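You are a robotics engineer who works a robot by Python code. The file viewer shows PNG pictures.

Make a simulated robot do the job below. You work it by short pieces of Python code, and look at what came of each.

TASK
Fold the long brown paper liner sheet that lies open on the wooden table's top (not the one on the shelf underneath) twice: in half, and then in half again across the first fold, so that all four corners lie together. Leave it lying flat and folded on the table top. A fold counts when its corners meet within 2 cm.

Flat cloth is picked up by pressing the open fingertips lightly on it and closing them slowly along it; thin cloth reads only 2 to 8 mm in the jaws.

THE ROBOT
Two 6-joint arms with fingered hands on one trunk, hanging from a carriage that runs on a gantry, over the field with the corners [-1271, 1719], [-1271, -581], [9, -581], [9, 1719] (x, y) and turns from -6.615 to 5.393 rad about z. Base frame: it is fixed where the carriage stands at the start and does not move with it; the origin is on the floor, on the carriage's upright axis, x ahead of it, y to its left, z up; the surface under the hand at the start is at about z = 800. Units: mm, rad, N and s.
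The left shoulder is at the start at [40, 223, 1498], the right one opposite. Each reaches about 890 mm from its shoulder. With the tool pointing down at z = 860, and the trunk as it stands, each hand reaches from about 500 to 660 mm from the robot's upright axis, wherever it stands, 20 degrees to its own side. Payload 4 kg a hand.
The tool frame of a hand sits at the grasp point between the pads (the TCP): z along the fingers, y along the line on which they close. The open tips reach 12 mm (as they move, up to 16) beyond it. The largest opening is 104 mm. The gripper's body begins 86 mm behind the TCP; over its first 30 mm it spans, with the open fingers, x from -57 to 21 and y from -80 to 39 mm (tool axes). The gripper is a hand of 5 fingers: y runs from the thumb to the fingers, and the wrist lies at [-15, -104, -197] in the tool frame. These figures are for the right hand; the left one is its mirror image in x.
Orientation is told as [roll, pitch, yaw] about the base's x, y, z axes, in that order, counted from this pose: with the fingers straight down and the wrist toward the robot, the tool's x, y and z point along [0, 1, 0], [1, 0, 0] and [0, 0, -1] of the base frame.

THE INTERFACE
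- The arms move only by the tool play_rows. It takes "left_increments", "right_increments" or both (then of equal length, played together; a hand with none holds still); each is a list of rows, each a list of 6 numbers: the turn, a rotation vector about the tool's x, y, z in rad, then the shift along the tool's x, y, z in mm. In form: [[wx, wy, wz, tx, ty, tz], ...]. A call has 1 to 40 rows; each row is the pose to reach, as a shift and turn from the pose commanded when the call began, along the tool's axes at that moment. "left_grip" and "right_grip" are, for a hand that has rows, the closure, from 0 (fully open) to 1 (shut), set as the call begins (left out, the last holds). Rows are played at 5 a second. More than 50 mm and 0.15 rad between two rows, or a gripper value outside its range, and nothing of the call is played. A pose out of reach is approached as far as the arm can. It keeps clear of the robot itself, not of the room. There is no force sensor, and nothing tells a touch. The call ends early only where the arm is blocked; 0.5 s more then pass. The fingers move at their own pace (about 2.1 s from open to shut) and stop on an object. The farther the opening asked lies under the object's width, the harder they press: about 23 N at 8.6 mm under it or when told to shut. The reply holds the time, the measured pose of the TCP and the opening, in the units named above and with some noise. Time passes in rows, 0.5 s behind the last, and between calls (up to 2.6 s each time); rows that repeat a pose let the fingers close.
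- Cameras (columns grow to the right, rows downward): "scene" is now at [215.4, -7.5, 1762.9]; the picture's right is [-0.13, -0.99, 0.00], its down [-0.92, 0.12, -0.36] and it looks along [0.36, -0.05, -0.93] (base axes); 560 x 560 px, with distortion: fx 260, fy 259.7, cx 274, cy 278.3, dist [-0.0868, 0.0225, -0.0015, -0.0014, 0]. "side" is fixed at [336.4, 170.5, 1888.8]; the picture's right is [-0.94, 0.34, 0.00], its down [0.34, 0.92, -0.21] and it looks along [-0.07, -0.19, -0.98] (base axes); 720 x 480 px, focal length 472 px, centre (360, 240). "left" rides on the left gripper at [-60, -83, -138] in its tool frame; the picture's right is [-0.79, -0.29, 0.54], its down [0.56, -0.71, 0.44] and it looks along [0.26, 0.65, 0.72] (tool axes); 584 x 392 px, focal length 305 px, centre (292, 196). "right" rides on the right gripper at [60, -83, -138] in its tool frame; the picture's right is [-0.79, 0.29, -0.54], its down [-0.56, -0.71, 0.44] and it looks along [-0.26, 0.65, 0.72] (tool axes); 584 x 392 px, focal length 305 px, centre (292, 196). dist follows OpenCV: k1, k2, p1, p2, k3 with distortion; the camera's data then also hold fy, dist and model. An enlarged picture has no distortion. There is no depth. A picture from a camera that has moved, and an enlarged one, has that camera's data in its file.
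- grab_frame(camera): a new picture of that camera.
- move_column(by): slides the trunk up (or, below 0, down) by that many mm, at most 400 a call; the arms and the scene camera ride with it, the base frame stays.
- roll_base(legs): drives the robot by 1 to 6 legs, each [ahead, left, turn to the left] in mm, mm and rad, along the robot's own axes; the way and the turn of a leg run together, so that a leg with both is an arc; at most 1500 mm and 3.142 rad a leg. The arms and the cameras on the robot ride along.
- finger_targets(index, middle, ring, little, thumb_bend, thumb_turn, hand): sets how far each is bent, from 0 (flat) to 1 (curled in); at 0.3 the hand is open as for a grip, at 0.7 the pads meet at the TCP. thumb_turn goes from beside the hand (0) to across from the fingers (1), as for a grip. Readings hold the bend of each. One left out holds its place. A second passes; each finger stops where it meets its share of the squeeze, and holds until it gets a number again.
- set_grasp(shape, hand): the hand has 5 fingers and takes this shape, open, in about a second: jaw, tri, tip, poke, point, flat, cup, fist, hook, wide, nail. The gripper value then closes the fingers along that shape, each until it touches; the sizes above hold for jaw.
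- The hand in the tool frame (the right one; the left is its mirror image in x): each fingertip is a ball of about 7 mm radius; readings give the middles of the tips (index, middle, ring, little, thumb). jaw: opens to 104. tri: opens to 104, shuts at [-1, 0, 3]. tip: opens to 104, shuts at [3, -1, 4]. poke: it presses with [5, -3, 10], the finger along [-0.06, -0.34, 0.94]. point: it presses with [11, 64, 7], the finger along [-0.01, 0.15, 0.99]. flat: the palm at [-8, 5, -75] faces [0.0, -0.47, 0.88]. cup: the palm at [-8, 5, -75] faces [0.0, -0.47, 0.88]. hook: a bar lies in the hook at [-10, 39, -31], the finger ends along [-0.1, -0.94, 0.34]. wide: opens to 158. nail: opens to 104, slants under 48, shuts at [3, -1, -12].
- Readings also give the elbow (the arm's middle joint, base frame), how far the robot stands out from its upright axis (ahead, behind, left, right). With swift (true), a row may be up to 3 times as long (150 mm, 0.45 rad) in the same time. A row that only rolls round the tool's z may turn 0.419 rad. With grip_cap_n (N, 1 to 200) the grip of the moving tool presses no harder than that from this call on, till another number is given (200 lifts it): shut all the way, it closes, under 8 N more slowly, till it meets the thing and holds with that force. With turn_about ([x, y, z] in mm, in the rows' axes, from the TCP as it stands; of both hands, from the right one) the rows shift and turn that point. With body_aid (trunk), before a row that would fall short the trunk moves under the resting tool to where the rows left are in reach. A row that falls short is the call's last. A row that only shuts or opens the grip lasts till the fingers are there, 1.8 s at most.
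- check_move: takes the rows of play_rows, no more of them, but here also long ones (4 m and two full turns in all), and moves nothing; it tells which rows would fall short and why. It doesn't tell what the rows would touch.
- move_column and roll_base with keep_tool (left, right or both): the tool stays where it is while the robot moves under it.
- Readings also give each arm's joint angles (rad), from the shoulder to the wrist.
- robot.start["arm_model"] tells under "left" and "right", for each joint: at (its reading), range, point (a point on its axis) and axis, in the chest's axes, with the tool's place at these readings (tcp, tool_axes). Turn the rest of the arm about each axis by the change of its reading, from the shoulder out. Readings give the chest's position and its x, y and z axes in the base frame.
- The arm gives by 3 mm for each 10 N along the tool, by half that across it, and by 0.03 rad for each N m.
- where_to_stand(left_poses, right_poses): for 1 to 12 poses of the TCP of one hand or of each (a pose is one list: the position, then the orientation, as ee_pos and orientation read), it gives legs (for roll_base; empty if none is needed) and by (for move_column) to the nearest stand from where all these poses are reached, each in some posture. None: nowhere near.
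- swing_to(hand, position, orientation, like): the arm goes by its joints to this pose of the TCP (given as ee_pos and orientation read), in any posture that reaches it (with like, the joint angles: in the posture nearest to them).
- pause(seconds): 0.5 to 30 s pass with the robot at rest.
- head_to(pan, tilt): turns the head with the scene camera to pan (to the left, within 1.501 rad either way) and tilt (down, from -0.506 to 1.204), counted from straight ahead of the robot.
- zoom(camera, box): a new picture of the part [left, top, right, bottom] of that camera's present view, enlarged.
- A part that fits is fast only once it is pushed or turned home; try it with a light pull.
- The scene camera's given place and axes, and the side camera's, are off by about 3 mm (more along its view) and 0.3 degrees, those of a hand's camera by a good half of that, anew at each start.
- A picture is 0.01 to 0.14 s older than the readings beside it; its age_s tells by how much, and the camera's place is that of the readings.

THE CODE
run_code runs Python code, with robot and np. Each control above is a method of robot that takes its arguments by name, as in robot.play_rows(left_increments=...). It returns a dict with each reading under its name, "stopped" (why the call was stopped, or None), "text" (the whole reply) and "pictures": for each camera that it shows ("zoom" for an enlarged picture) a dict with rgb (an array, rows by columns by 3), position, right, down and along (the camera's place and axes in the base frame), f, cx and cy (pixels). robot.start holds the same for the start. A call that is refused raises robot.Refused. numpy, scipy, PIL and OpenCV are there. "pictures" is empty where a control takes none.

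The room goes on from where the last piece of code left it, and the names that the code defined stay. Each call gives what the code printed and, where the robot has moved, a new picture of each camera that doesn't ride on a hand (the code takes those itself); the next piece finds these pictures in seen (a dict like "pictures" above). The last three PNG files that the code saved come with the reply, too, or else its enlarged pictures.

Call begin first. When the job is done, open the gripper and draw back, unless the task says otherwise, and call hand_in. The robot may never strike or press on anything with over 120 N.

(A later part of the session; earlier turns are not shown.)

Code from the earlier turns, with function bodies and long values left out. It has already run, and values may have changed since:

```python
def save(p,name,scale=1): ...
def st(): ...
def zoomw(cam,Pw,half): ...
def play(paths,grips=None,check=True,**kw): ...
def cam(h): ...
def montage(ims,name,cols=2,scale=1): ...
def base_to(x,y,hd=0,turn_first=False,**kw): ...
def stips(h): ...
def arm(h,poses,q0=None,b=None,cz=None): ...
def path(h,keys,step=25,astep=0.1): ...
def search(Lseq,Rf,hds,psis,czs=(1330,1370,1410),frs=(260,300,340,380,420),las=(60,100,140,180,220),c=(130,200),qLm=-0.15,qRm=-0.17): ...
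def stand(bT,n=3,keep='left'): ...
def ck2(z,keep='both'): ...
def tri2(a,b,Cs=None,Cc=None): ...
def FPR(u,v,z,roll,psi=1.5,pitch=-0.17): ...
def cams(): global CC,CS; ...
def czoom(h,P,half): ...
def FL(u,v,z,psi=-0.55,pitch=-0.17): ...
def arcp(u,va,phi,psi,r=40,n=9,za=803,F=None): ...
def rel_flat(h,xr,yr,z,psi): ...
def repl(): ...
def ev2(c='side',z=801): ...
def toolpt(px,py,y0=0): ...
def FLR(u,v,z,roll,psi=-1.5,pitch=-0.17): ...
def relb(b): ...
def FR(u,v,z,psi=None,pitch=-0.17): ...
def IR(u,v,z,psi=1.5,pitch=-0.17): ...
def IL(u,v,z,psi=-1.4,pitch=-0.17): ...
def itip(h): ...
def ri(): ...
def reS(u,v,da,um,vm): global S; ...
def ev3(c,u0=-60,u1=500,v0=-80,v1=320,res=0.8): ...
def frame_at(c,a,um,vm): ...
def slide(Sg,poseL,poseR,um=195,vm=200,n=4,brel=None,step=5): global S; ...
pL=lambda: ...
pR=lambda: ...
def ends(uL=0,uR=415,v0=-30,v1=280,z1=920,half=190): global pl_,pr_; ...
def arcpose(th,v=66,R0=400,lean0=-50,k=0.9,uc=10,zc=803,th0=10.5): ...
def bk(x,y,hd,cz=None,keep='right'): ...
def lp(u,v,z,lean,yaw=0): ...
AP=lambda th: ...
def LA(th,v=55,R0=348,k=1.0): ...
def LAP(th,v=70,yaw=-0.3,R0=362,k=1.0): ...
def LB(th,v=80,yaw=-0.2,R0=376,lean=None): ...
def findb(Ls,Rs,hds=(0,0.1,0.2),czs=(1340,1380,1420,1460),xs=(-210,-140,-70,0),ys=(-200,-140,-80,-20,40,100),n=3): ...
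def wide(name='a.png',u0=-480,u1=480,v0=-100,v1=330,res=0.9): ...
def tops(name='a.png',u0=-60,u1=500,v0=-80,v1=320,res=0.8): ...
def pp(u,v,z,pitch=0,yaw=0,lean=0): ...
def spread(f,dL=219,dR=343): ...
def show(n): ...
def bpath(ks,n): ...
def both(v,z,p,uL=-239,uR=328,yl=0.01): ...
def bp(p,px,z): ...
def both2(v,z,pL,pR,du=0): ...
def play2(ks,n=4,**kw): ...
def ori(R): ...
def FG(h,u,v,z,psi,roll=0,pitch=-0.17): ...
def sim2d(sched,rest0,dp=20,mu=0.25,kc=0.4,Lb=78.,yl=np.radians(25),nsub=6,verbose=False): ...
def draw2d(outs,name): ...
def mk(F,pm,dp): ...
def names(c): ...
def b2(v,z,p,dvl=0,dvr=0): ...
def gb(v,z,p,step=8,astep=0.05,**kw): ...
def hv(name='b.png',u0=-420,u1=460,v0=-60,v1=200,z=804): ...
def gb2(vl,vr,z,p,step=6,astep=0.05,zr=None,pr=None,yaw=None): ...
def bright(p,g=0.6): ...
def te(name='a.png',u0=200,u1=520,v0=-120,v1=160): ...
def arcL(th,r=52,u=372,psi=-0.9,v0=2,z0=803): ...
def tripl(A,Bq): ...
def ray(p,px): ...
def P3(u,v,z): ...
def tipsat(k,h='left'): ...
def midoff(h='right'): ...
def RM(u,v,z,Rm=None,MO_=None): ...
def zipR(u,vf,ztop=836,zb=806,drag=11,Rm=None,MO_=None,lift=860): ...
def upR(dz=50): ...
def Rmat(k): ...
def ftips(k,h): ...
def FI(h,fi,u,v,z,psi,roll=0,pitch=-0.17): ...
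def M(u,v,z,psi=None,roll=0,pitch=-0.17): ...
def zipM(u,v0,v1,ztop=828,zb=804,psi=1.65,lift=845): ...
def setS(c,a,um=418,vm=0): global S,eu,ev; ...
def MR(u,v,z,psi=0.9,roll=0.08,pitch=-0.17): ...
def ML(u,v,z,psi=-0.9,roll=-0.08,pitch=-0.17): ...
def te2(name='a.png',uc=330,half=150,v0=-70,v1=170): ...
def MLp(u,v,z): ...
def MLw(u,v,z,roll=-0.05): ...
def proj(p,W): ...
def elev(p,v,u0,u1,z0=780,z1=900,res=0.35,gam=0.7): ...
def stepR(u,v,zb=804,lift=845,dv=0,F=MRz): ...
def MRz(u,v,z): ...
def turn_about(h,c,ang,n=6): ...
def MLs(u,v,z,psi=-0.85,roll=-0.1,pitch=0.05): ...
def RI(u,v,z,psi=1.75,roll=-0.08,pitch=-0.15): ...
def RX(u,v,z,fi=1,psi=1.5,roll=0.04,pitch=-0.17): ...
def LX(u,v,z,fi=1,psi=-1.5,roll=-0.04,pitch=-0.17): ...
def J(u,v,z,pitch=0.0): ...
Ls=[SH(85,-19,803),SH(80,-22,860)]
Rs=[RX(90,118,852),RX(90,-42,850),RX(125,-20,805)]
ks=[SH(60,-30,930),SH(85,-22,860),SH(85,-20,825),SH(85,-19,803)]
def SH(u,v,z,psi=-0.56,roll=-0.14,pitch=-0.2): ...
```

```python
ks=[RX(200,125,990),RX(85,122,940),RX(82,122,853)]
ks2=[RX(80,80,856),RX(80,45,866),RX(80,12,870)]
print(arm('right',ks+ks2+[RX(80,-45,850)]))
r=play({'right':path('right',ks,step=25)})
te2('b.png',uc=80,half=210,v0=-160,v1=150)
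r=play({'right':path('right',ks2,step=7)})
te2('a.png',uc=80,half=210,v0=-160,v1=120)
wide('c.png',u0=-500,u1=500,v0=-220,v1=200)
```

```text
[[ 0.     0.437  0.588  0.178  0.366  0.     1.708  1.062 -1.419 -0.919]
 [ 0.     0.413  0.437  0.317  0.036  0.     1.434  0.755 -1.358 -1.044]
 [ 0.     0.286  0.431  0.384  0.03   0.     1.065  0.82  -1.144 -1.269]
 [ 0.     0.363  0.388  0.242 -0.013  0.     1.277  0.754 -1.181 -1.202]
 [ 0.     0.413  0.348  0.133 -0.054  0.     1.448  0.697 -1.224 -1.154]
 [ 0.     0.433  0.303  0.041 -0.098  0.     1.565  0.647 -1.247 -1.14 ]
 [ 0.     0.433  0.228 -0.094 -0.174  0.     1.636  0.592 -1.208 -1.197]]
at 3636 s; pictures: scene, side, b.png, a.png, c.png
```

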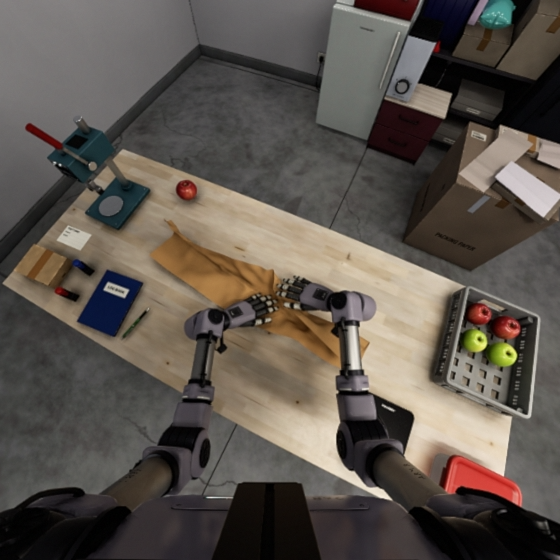

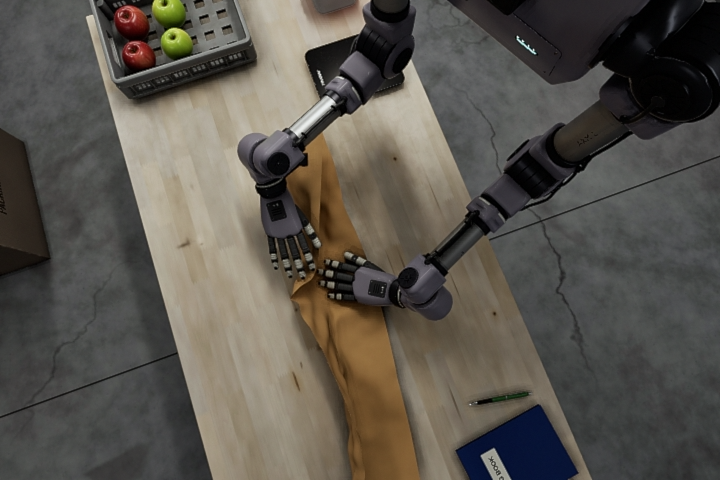

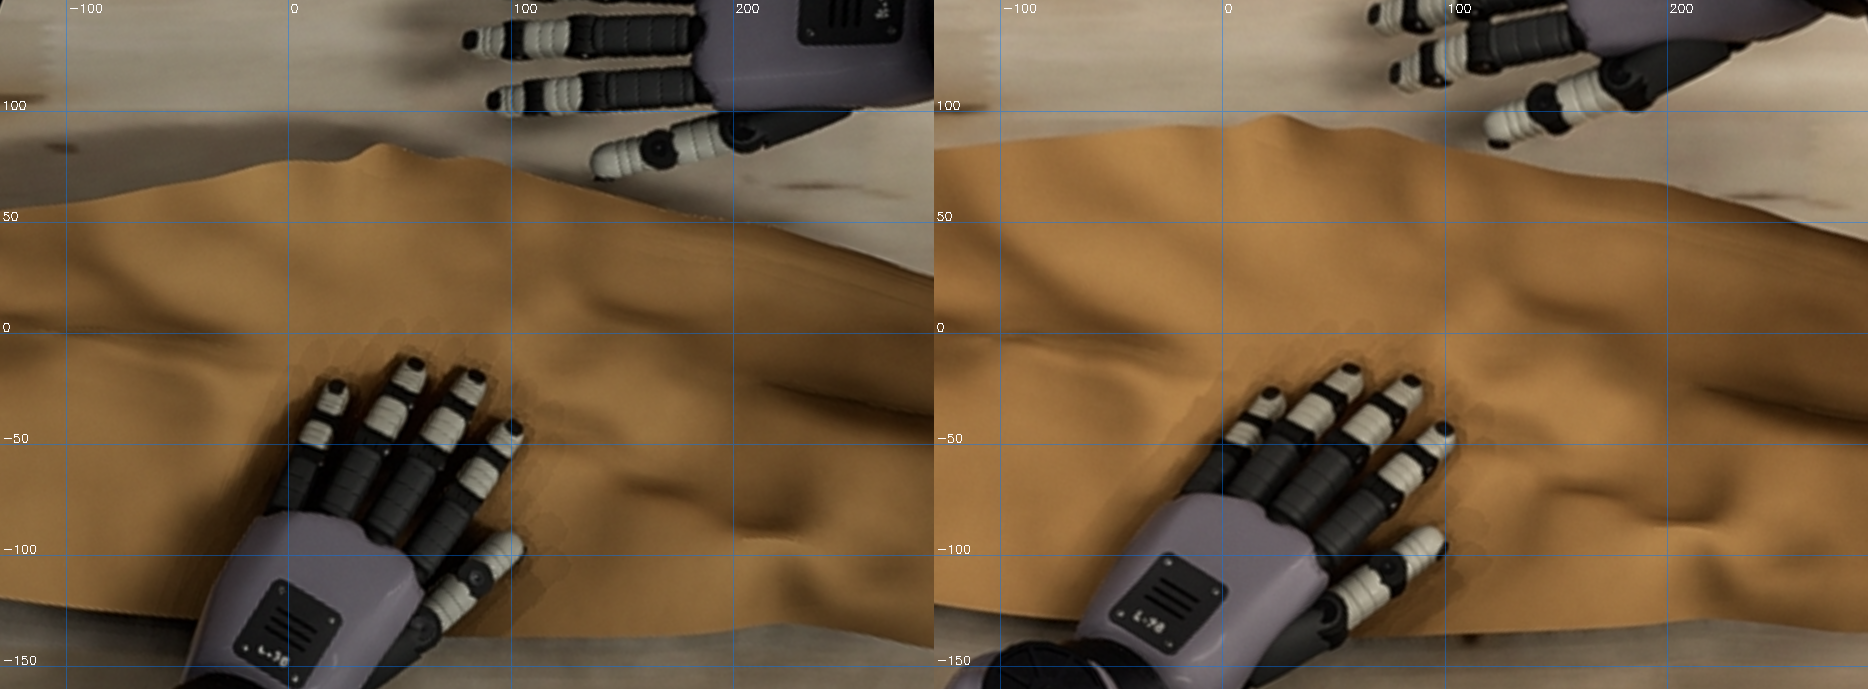

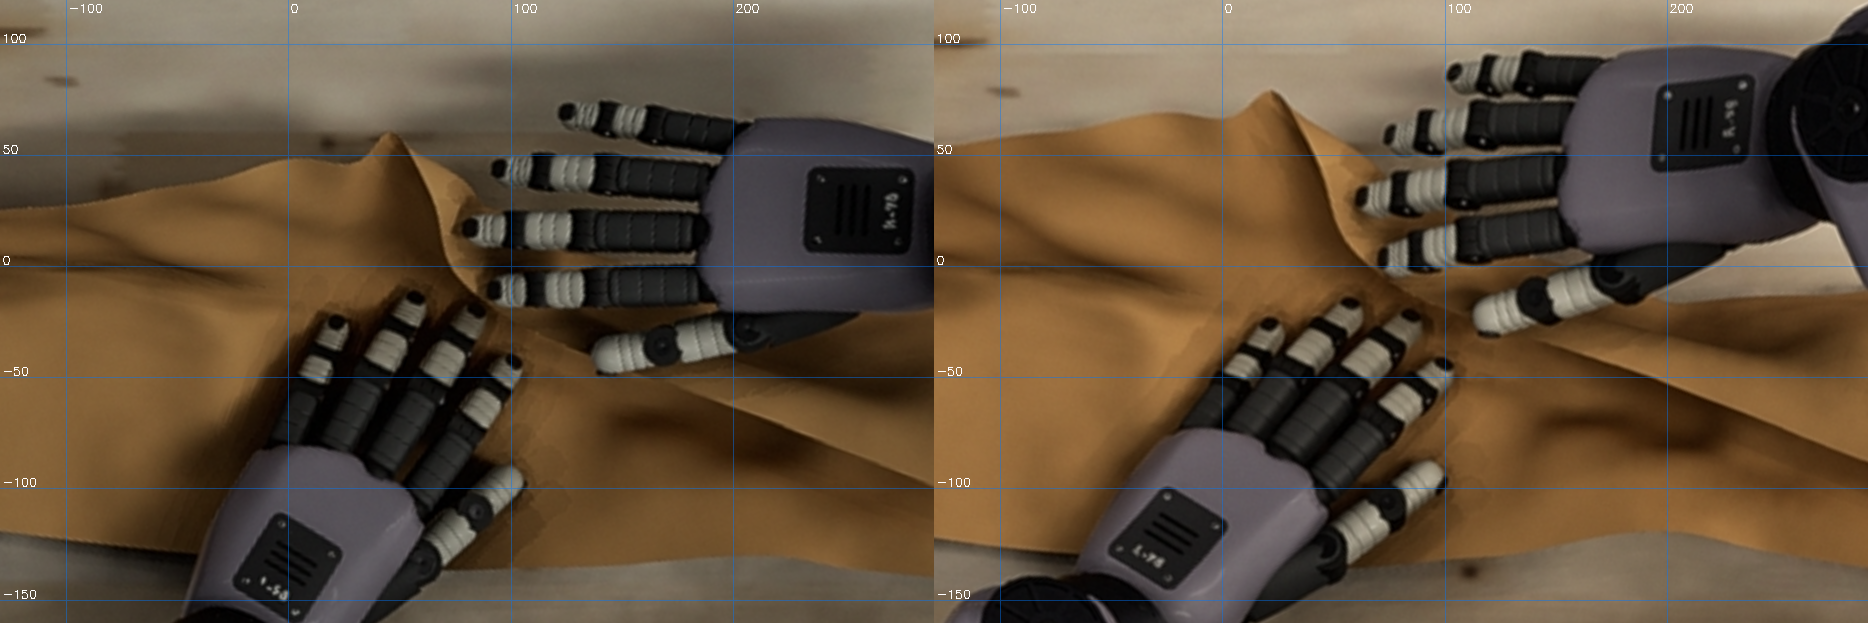

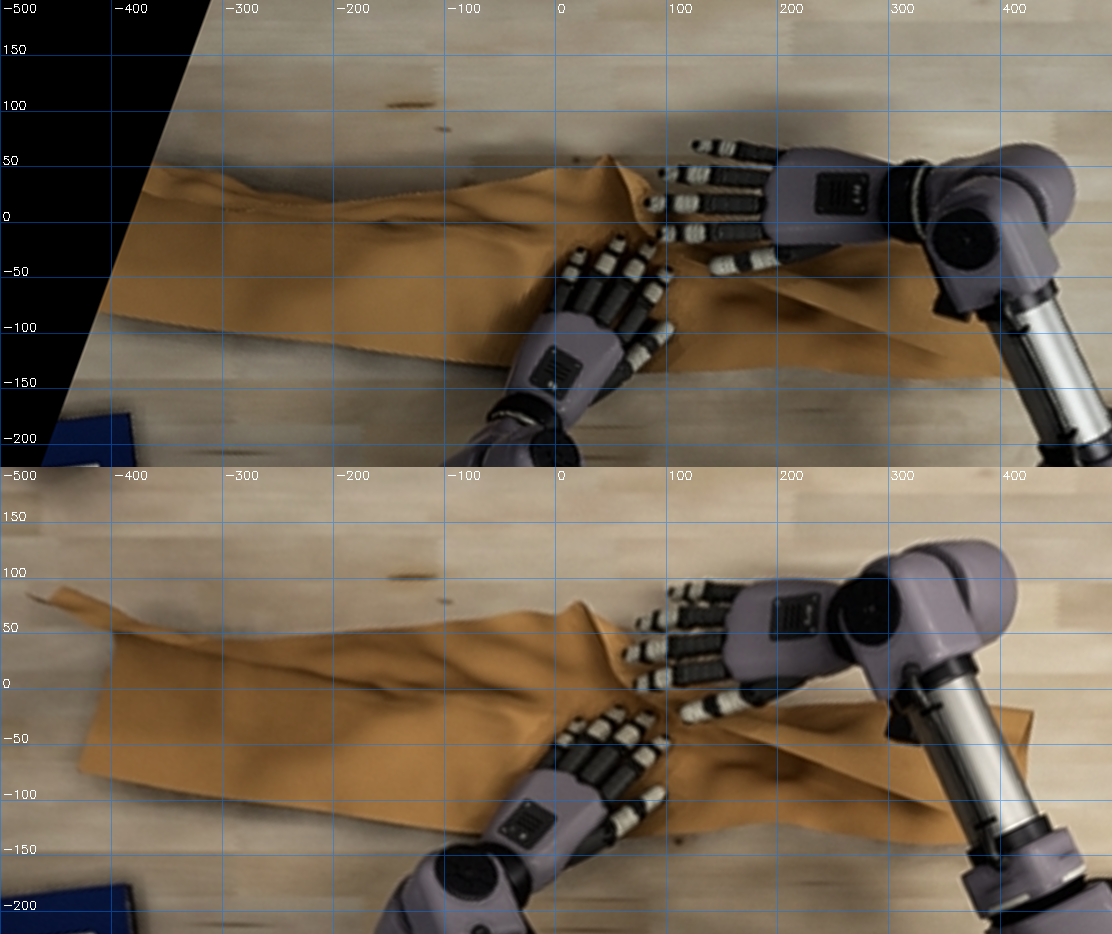

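```python
pl=cam('left'); pr=cam('right')
save(bright(pl),'a.png',1.8); save(bright(pr),'b.png',1.8)
a=zoomw('side',P3(100,0,840),70); b=zoomw('scene',P3(100,0,840),60)
montage([a['rgb'][:480,100:660],b['rgb'][:480]],'c.png',2)
```

```text
at 3641 s; pictures: a.png, b.png, c.png
```

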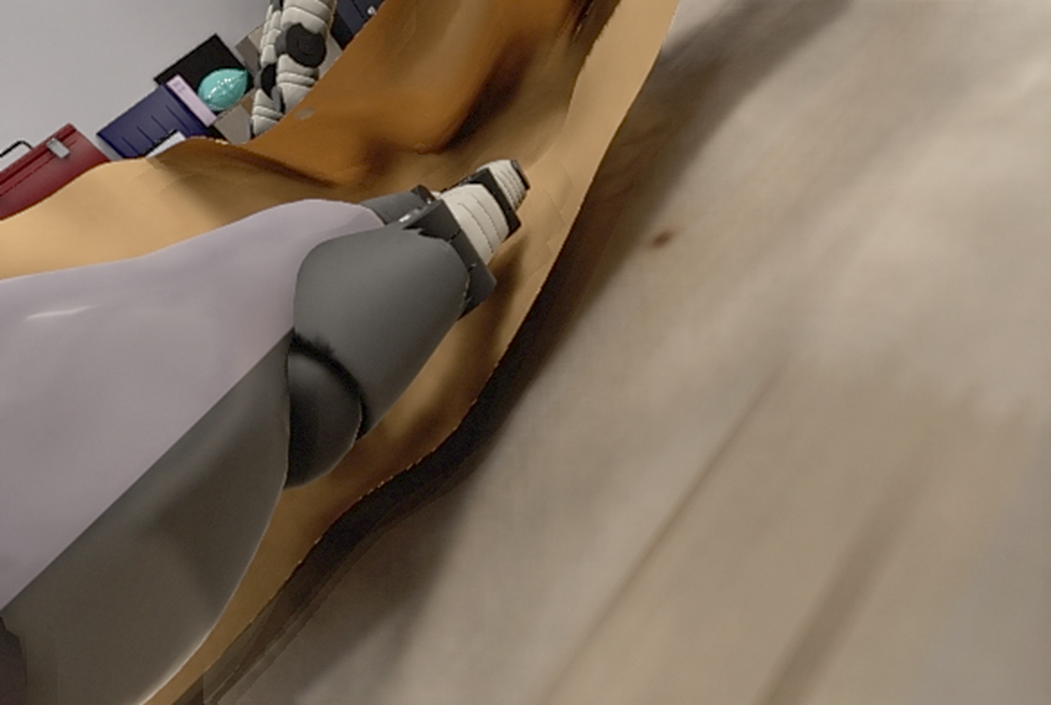

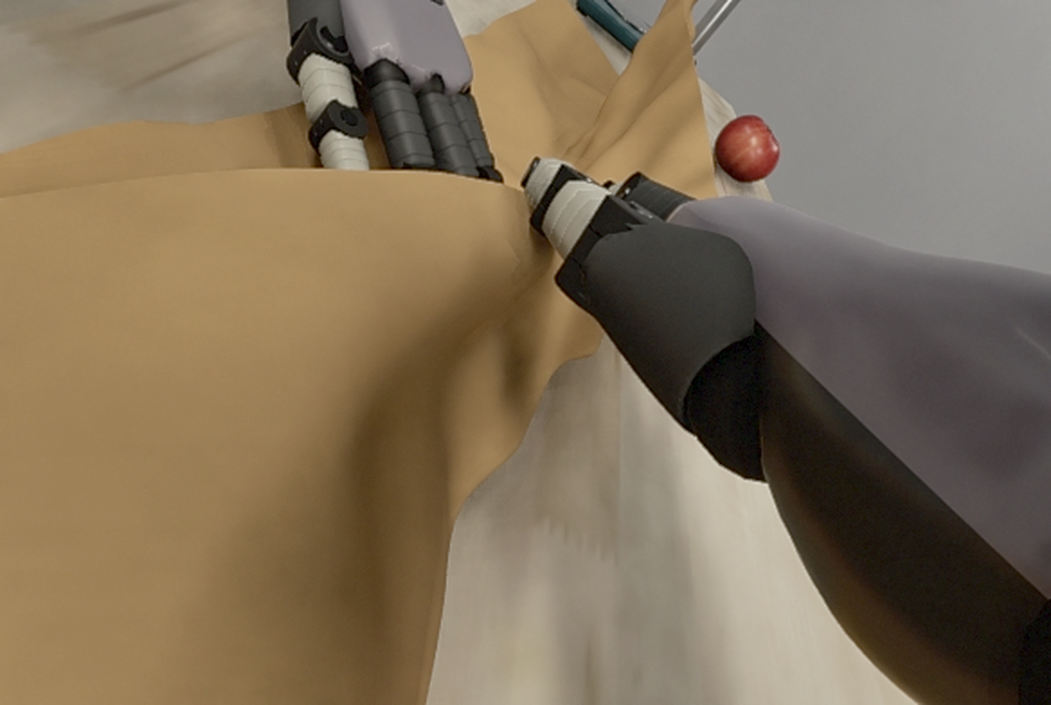

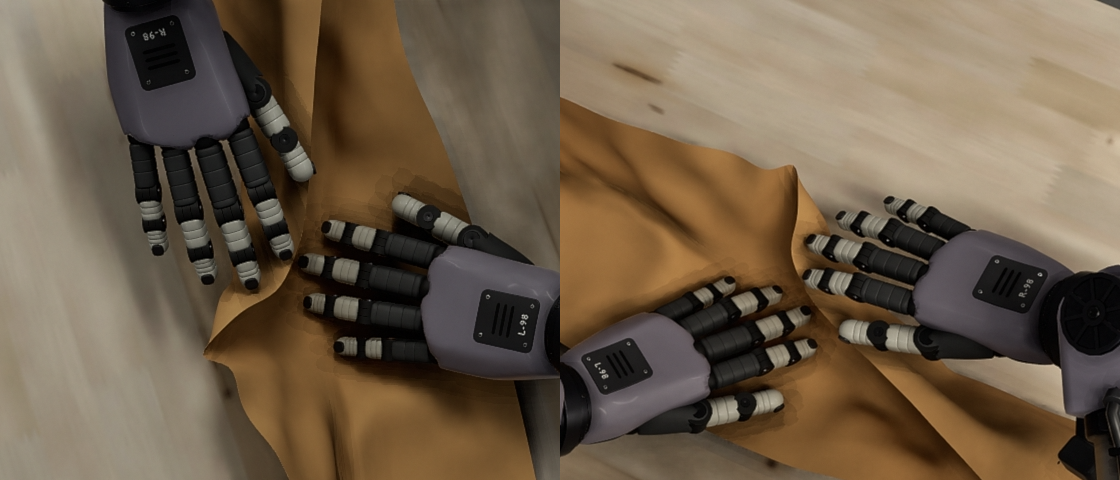

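```python
r=play({'right':path('right',[RX(84,45,868),RX(90,90,875),RX(110,110,960)],step=12)})
te2('b.png',uc=30,half=210,v0=-160,v1=120)
r=play({'left':path('left',[SH(85,-30,830),SH(60,-50,900),SH(40,-90,960)],step=14)})
base_to(-60,-105,0.45)
wide('c.png',u0=-500,u1=500,v0=-220,v1=200)
st()
```

```text
left [213.2, 177.4, 923.0] [-0.141, -0.202, -0.539] w 0.0 q [-0.187, 0.042, 0.0, 2.065, 0.792, -1.447, -0.852]
right [484.4, -33.8, 923.4] [0.037, -0.17, 1.49] w 0.0 q [0.255, 0.073, 0.0, 1.583, 0.782, -1.424, -0.993]
base [-56.6, -103.6, 0.438] chest [-59.1, -103.4, 1409.7] t 3653.9
at 3654 s; pictures: scene, side, b.png, c.png
```

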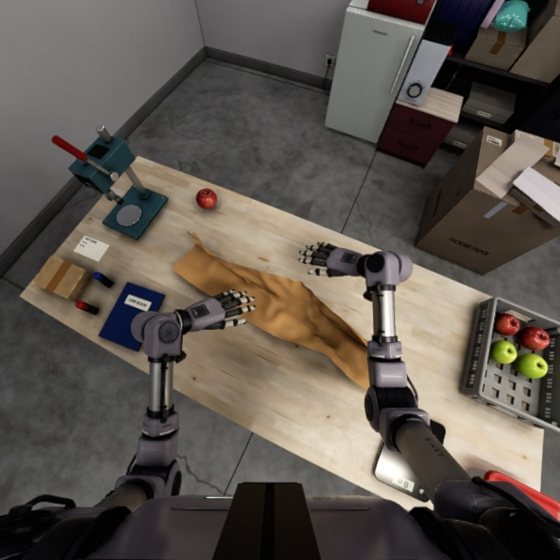

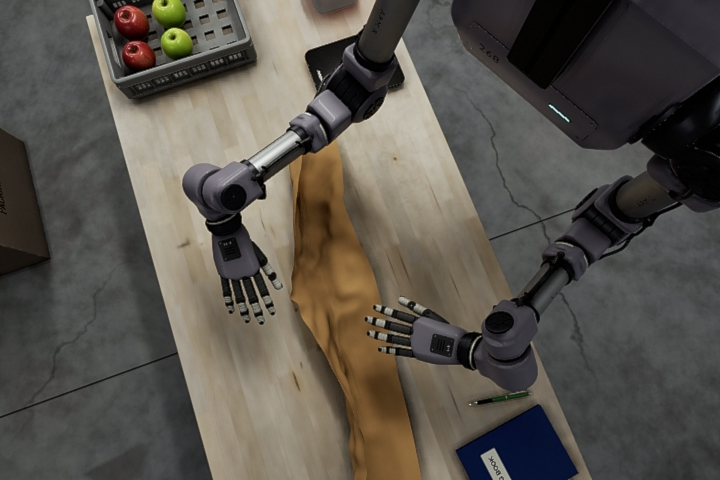

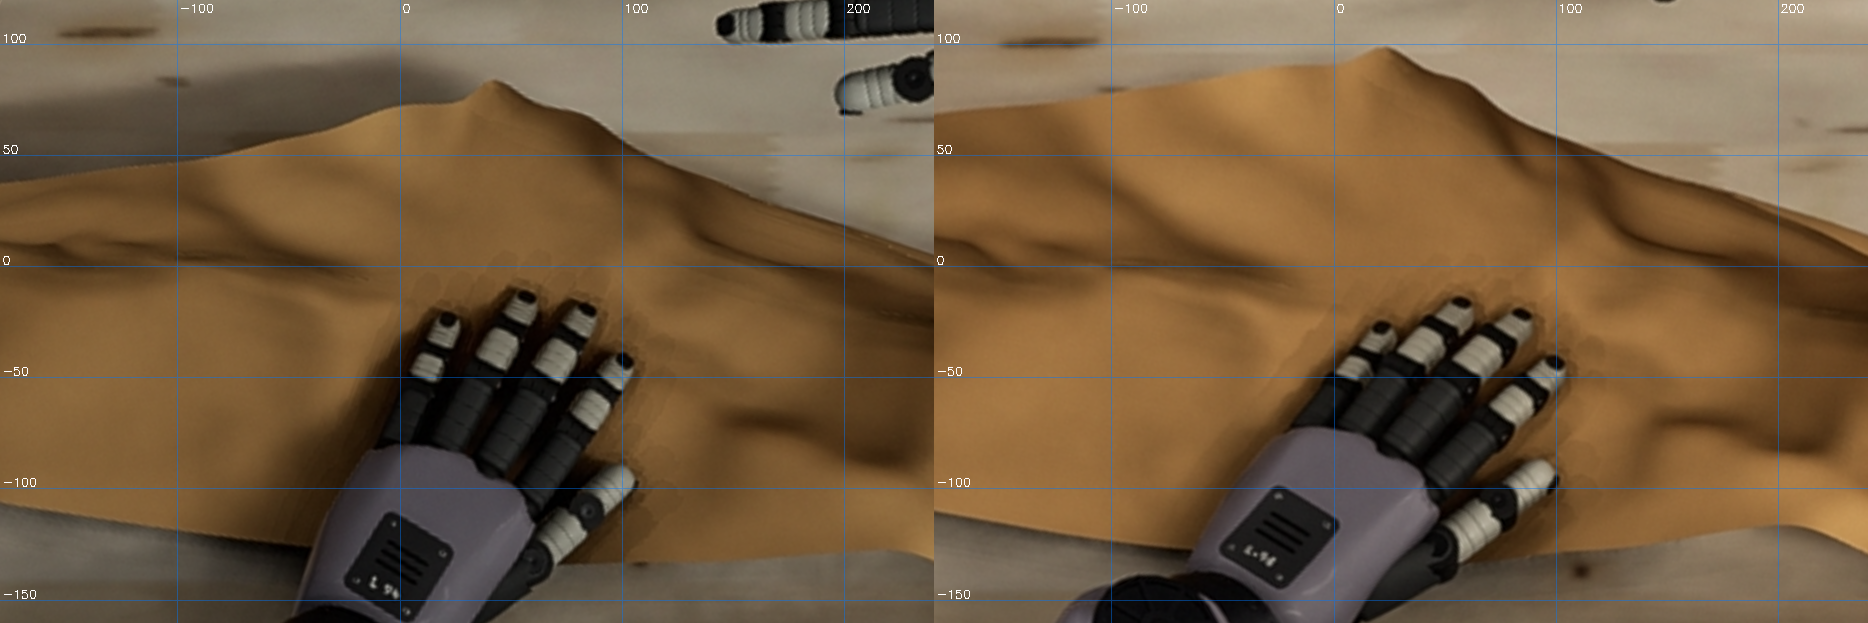

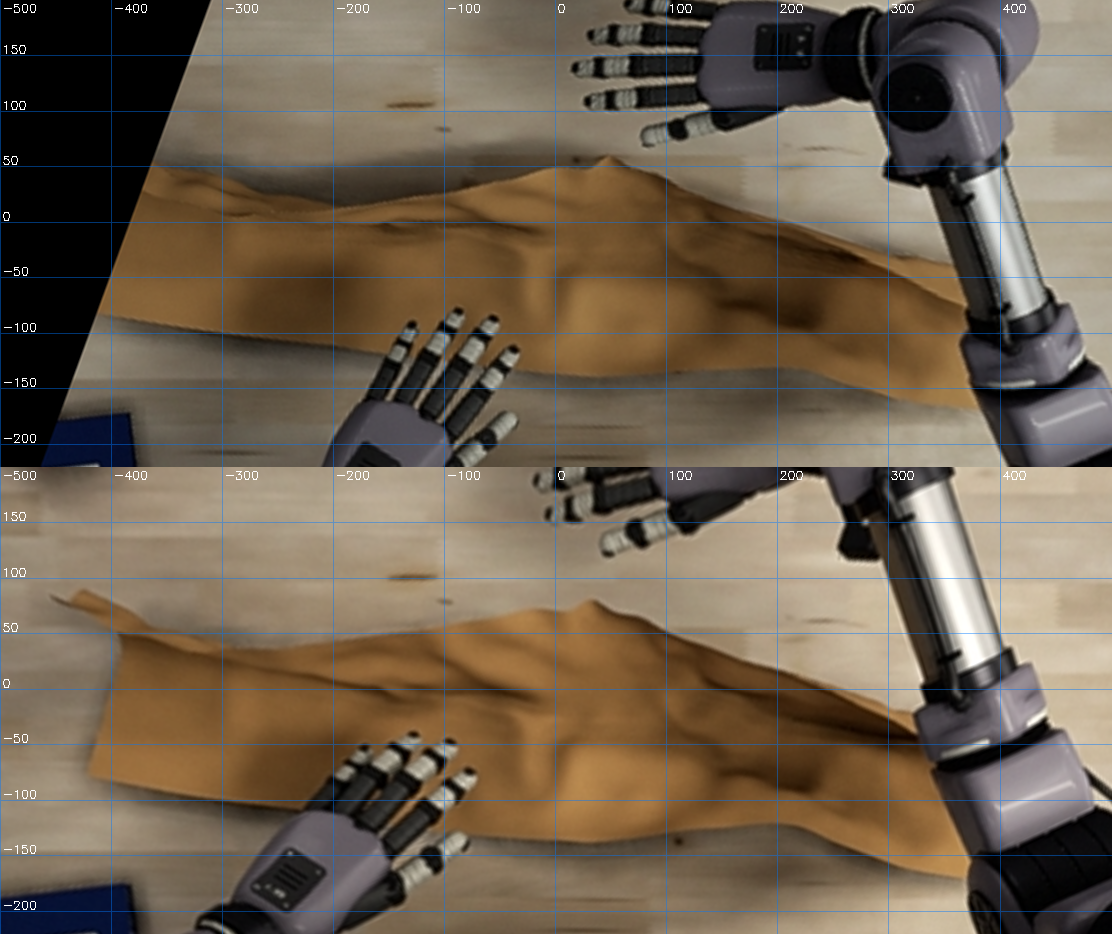

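```python
print(st() if callable(st) else st)
wide('w.png',-470,470,-220,200)
```

```text
left [213.2, 177.4, 923.0] [-0.141, -0.202, -0.539] w 0.0 q [-0.187, 0.042, 0.0, 2.065, 0.792, -1.447, -0.852]
right [484.4, -33.8, 923.4] [0.037, -0.17, 1.49] w 0.0 q [0.255, 0.073, 0.0, 1.583, 0.782, -1.424, -0.993]
base [-56.6, -103.6, 0.438] chest [-59.1, -103.4, 1409.7] t 3653.9
None
at 3654 s; pictures: w.png
```

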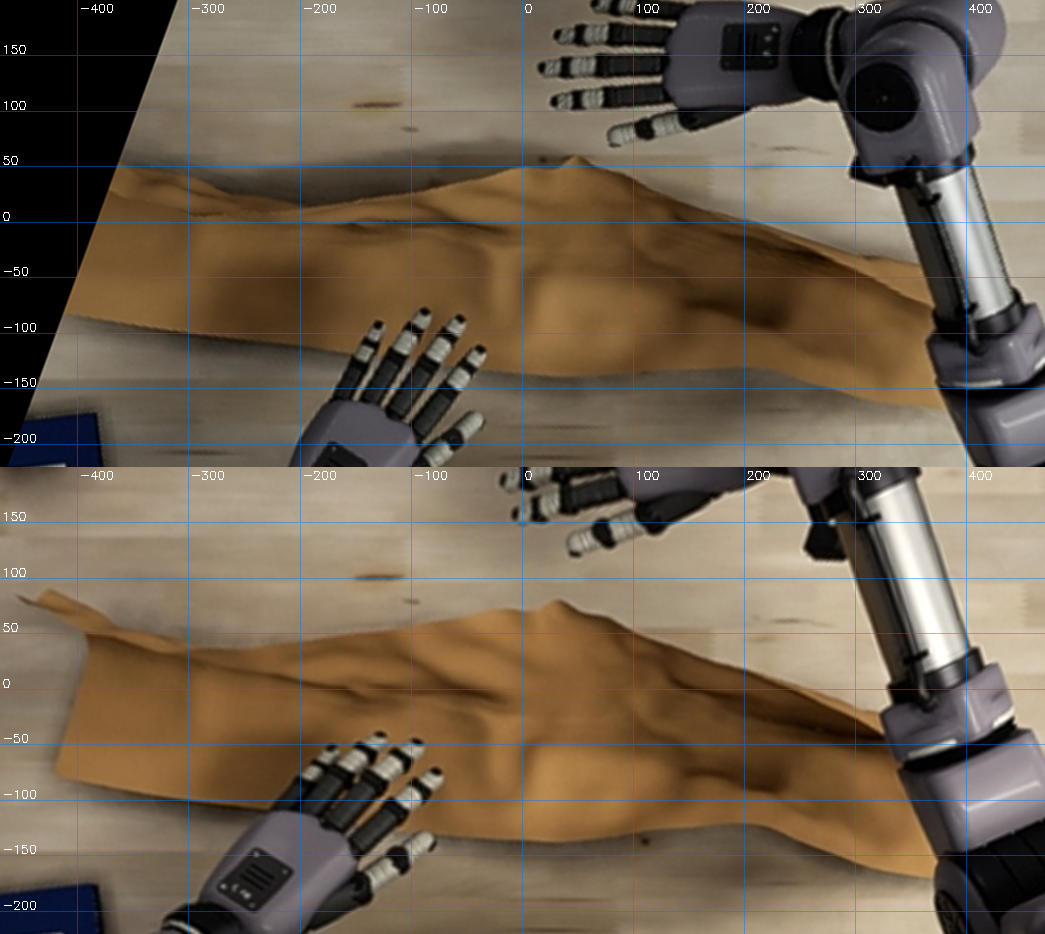

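```python
pl=robot.grab_frame(camera='left')['pictures']['left']; pr=robot.grab_frame(camera='right')['pictures']['right']
montage([bright(pl),bright(pr)],'a.png',cols=2)
ps=robot.grab_frame(camera='scene')['pictures']['scene']; save(ps,'b.png',1.6)
print(stips('left'),stips('right'))
```

```text
[[-46.0, -111.0, 967.0], [-62.0, -90.0, 962.0], [-88.0, -84.0, 961.0], [-122.0, -92.0, 961.0], [-51.0, -160.0, 985.0]] [[17.0, 82.0, 964.0], [8.0, 108.0, 960.0], [20.0, 132.0, 962.0], [46.0, 155.0, 969.0], [58.0, 55.0, 981.0]]
at 3654 s; pictures: a.png, b.png
```

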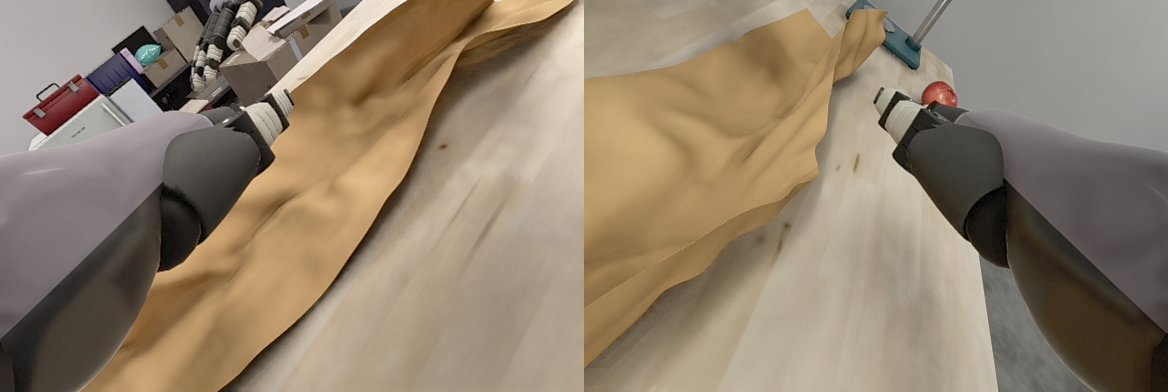

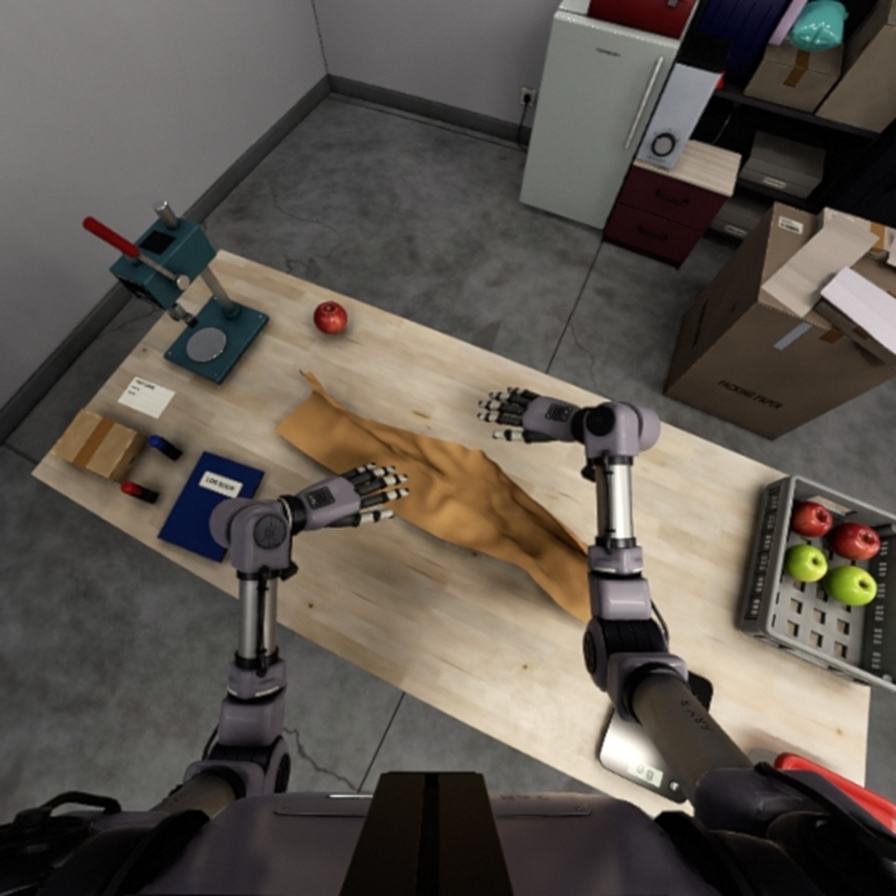

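```python
Ls=[SH(-15,-20,802)]; Rs=[RX(-20,125,940),RX(-20,125,853),RX(-20,45,875),RX(-20,-45,850)]
print(arm('left',Ls).round(2)); print(arm('right',Rs).round(2))
play({'left':path('left',[SH(-40,-60,880),SH(-15,-24,835)],step=16)})
play({'left':path('left',[SH(-15,-21,815),SH(-15,-20,803)],step=5)})
print(stips('left'))
te2('a.png',0,250,-180,150)
```

```text
[[ 0.    0.38  0.27  0.01 -0.13  0.    1.36  0.73 -1.08 -1.22]]
[[ 0.    0.41  0.42  0.34  0.02  0.    1.41  0.74 -1.36 -1.06]
 [ 0.    0.28  0.42  0.41  0.02  0.    1.04  0.82 -1.15 -1.29]
 [ 0.    0.42  0.34  0.13 -0.06  0.    1.48  0.69 -1.26 -1.15]
 [ 0.    0.43  0.22 -0.09 -0.18  0.    1.64  0.59 -1.22 -1.21]]
[[1.0, -41.0, 812.0], [-15.0, -18.0, 807.0], [-40.0, -12.0, 808.0], [-75.0, -22.0, 806.0], [-3.0, -89.0, 829.0]]
at 3660 s; pictures: scene, side
```

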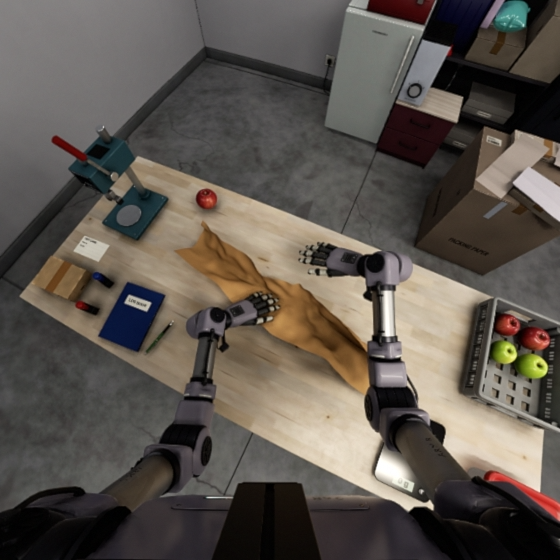

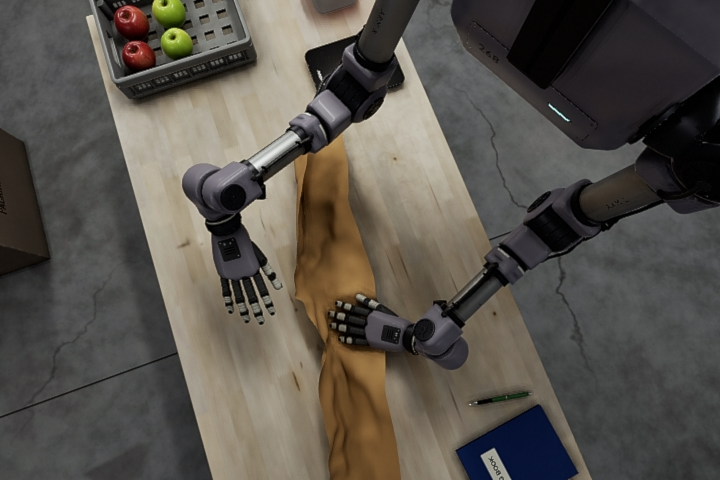

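View a.png

```text
The path a.png is not an absolute path, it should start with `/`. Maybe you meant /a.png?
```

```python
wide('w.png',-470,470,-220,200)
pl=cam('left'); pr=cam('right')
montage([bright(pl),bright(pr)],'a.png',cols=2)
```

```text
at 3663 s; pictures: w.png, a.png
```

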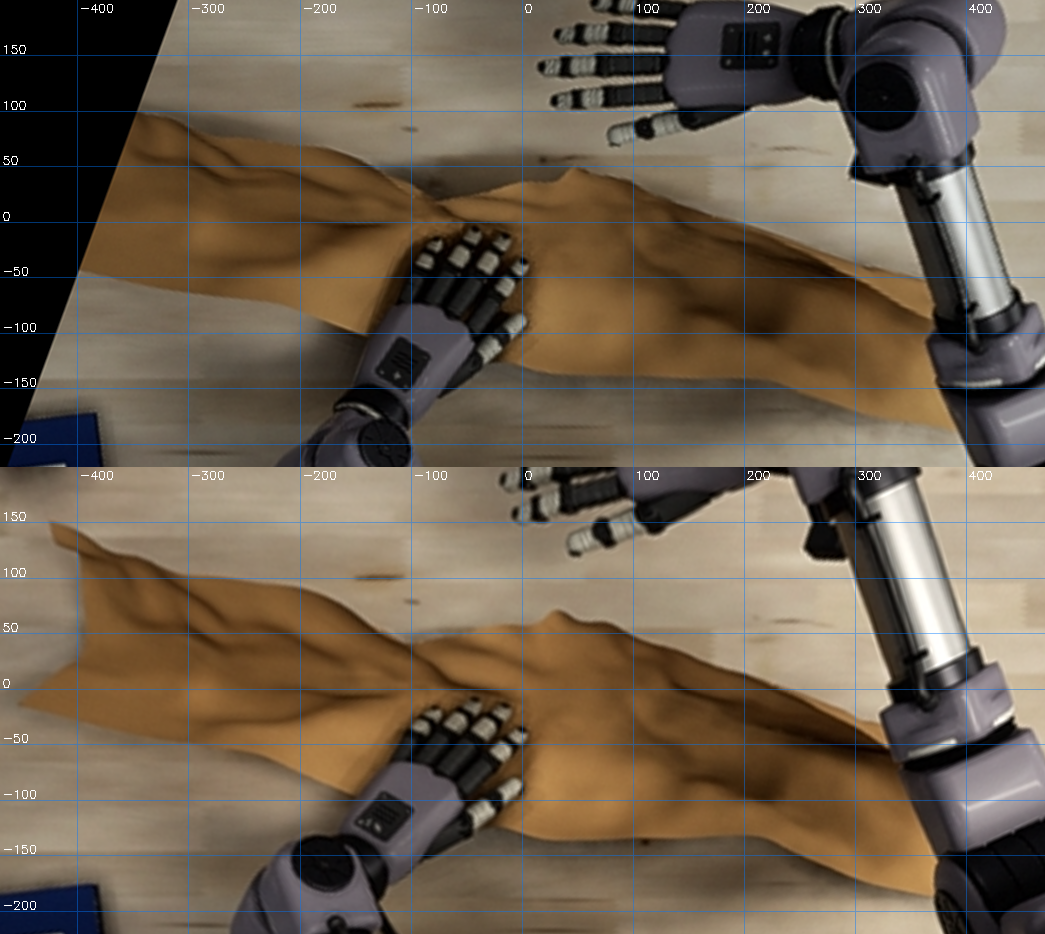

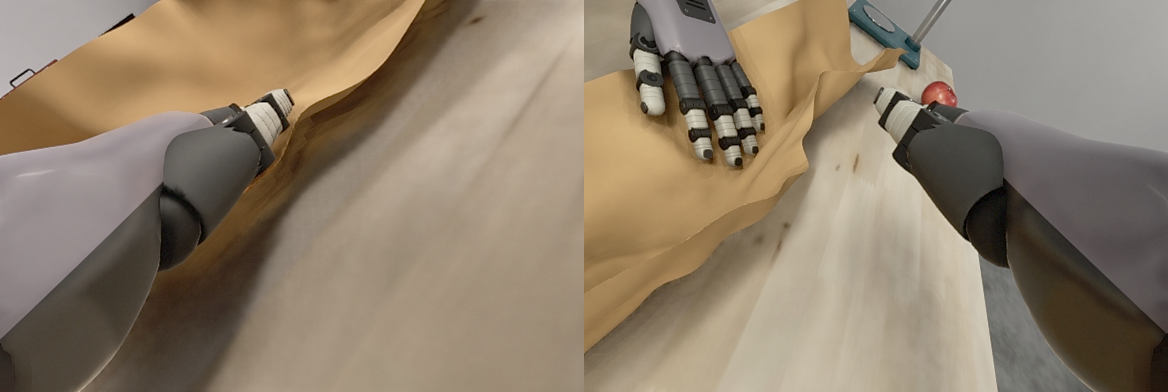

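```python
play({'left':path('left',[SH(-15,-20,809)],step=3)})
print(stips('left'))
wide('w.png',-470,470,-220,200)
pl=cam('left'); pr=cam('right')
montage([bright(pl),bright(pr)],'a.png',cols=2)
```

```text
[[-0.0, -41.0, 815.0], [-16.0, -19.0, 808.0], [-44.0, -15.0, 806.0], [-77.0, -22.0, 812.0], [-5.0, -90.0, 833.0]]
at 3666 s; pictures: scene, side, w.png, a.png
```

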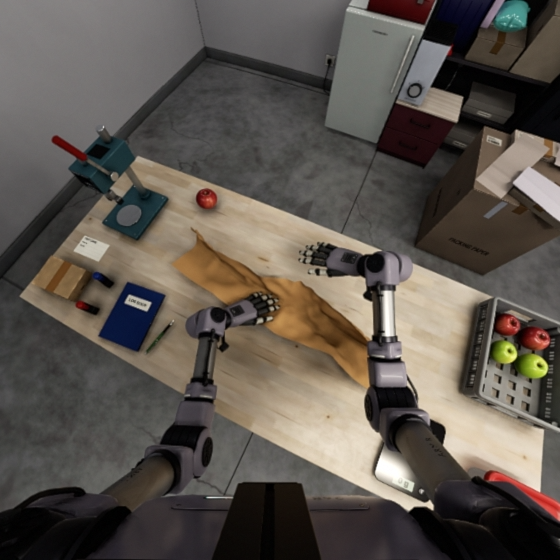

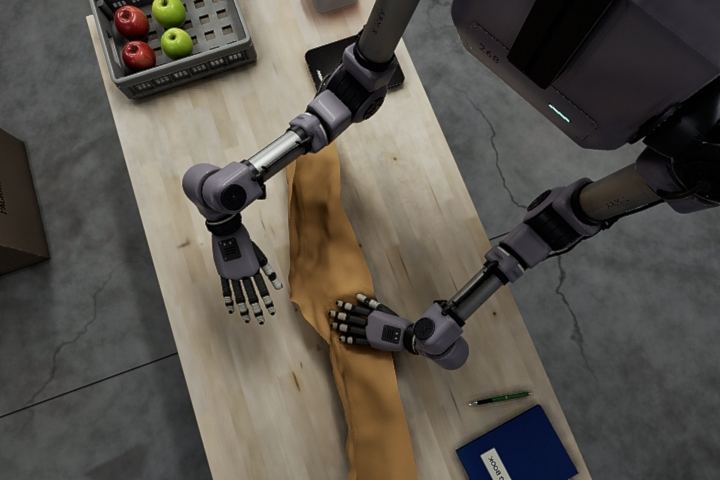

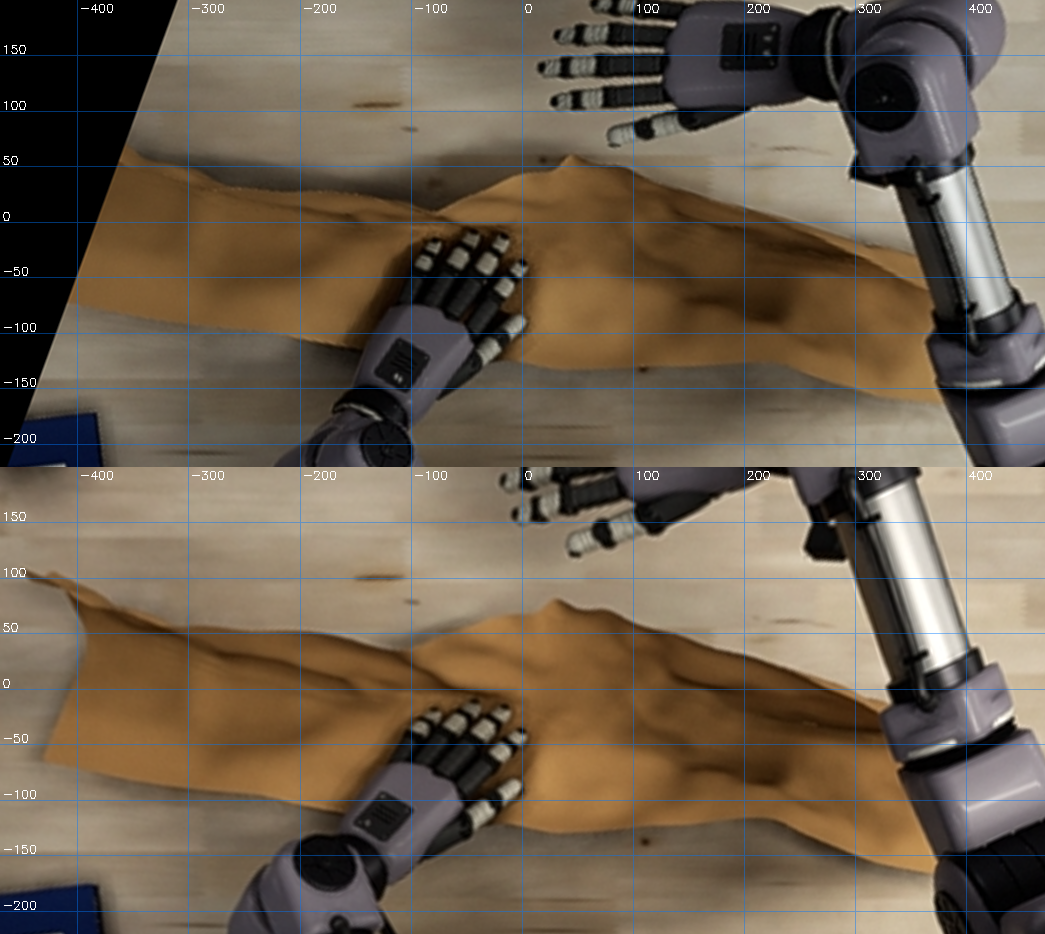

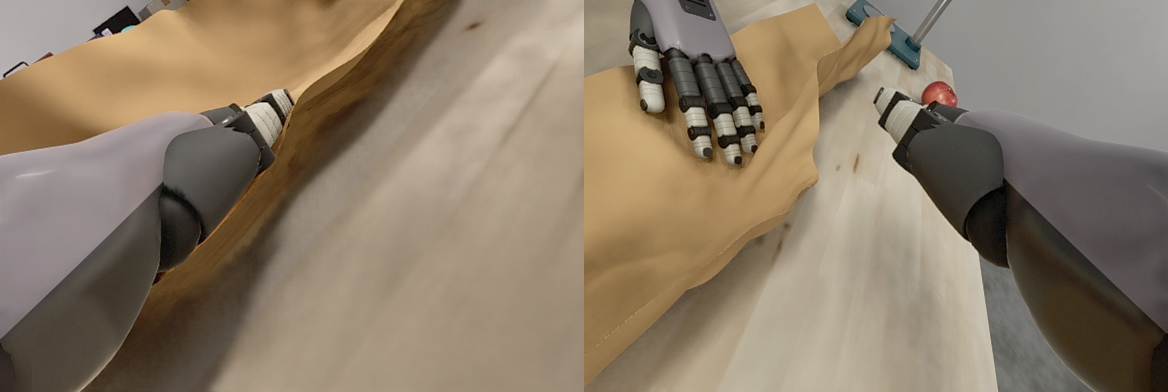

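```python
play({'left':path('left',[SH(-15,-19,807)],step=3)})
play({'right':path('right',[RX(-30,135,940),RX(-30,140,850)],step=18)})
play({'right':path('right',[RX(-30,100,850),RX(-30,76,858),RX(-30,50,872)],step=8)})
print(stips('left'),stips('right'))
wide('w.png',-470,470,-220,200)
pl=cam('left'); pr=cam('right')
montage([bright(pl),bright(pr)],'a.png',cols=2)
```

```text
[[1.0, -41.0, 814.0], [-15.0, -18.0, 808.0], [-41.0, -12.0, 808.0], [-76.0, -22.0, 811.0], [-4.0, -89.0, 832.0]] [[-21.0, 23.0, 874.0], [-30.0, 49.0, 870.0], [-18.0, 73.0, 873.0], [8.0, 96.0, 880.0], [20.0, -4.0, 892.0]]
at 3676 s; pictures: scene, side, w.png, a.png
```

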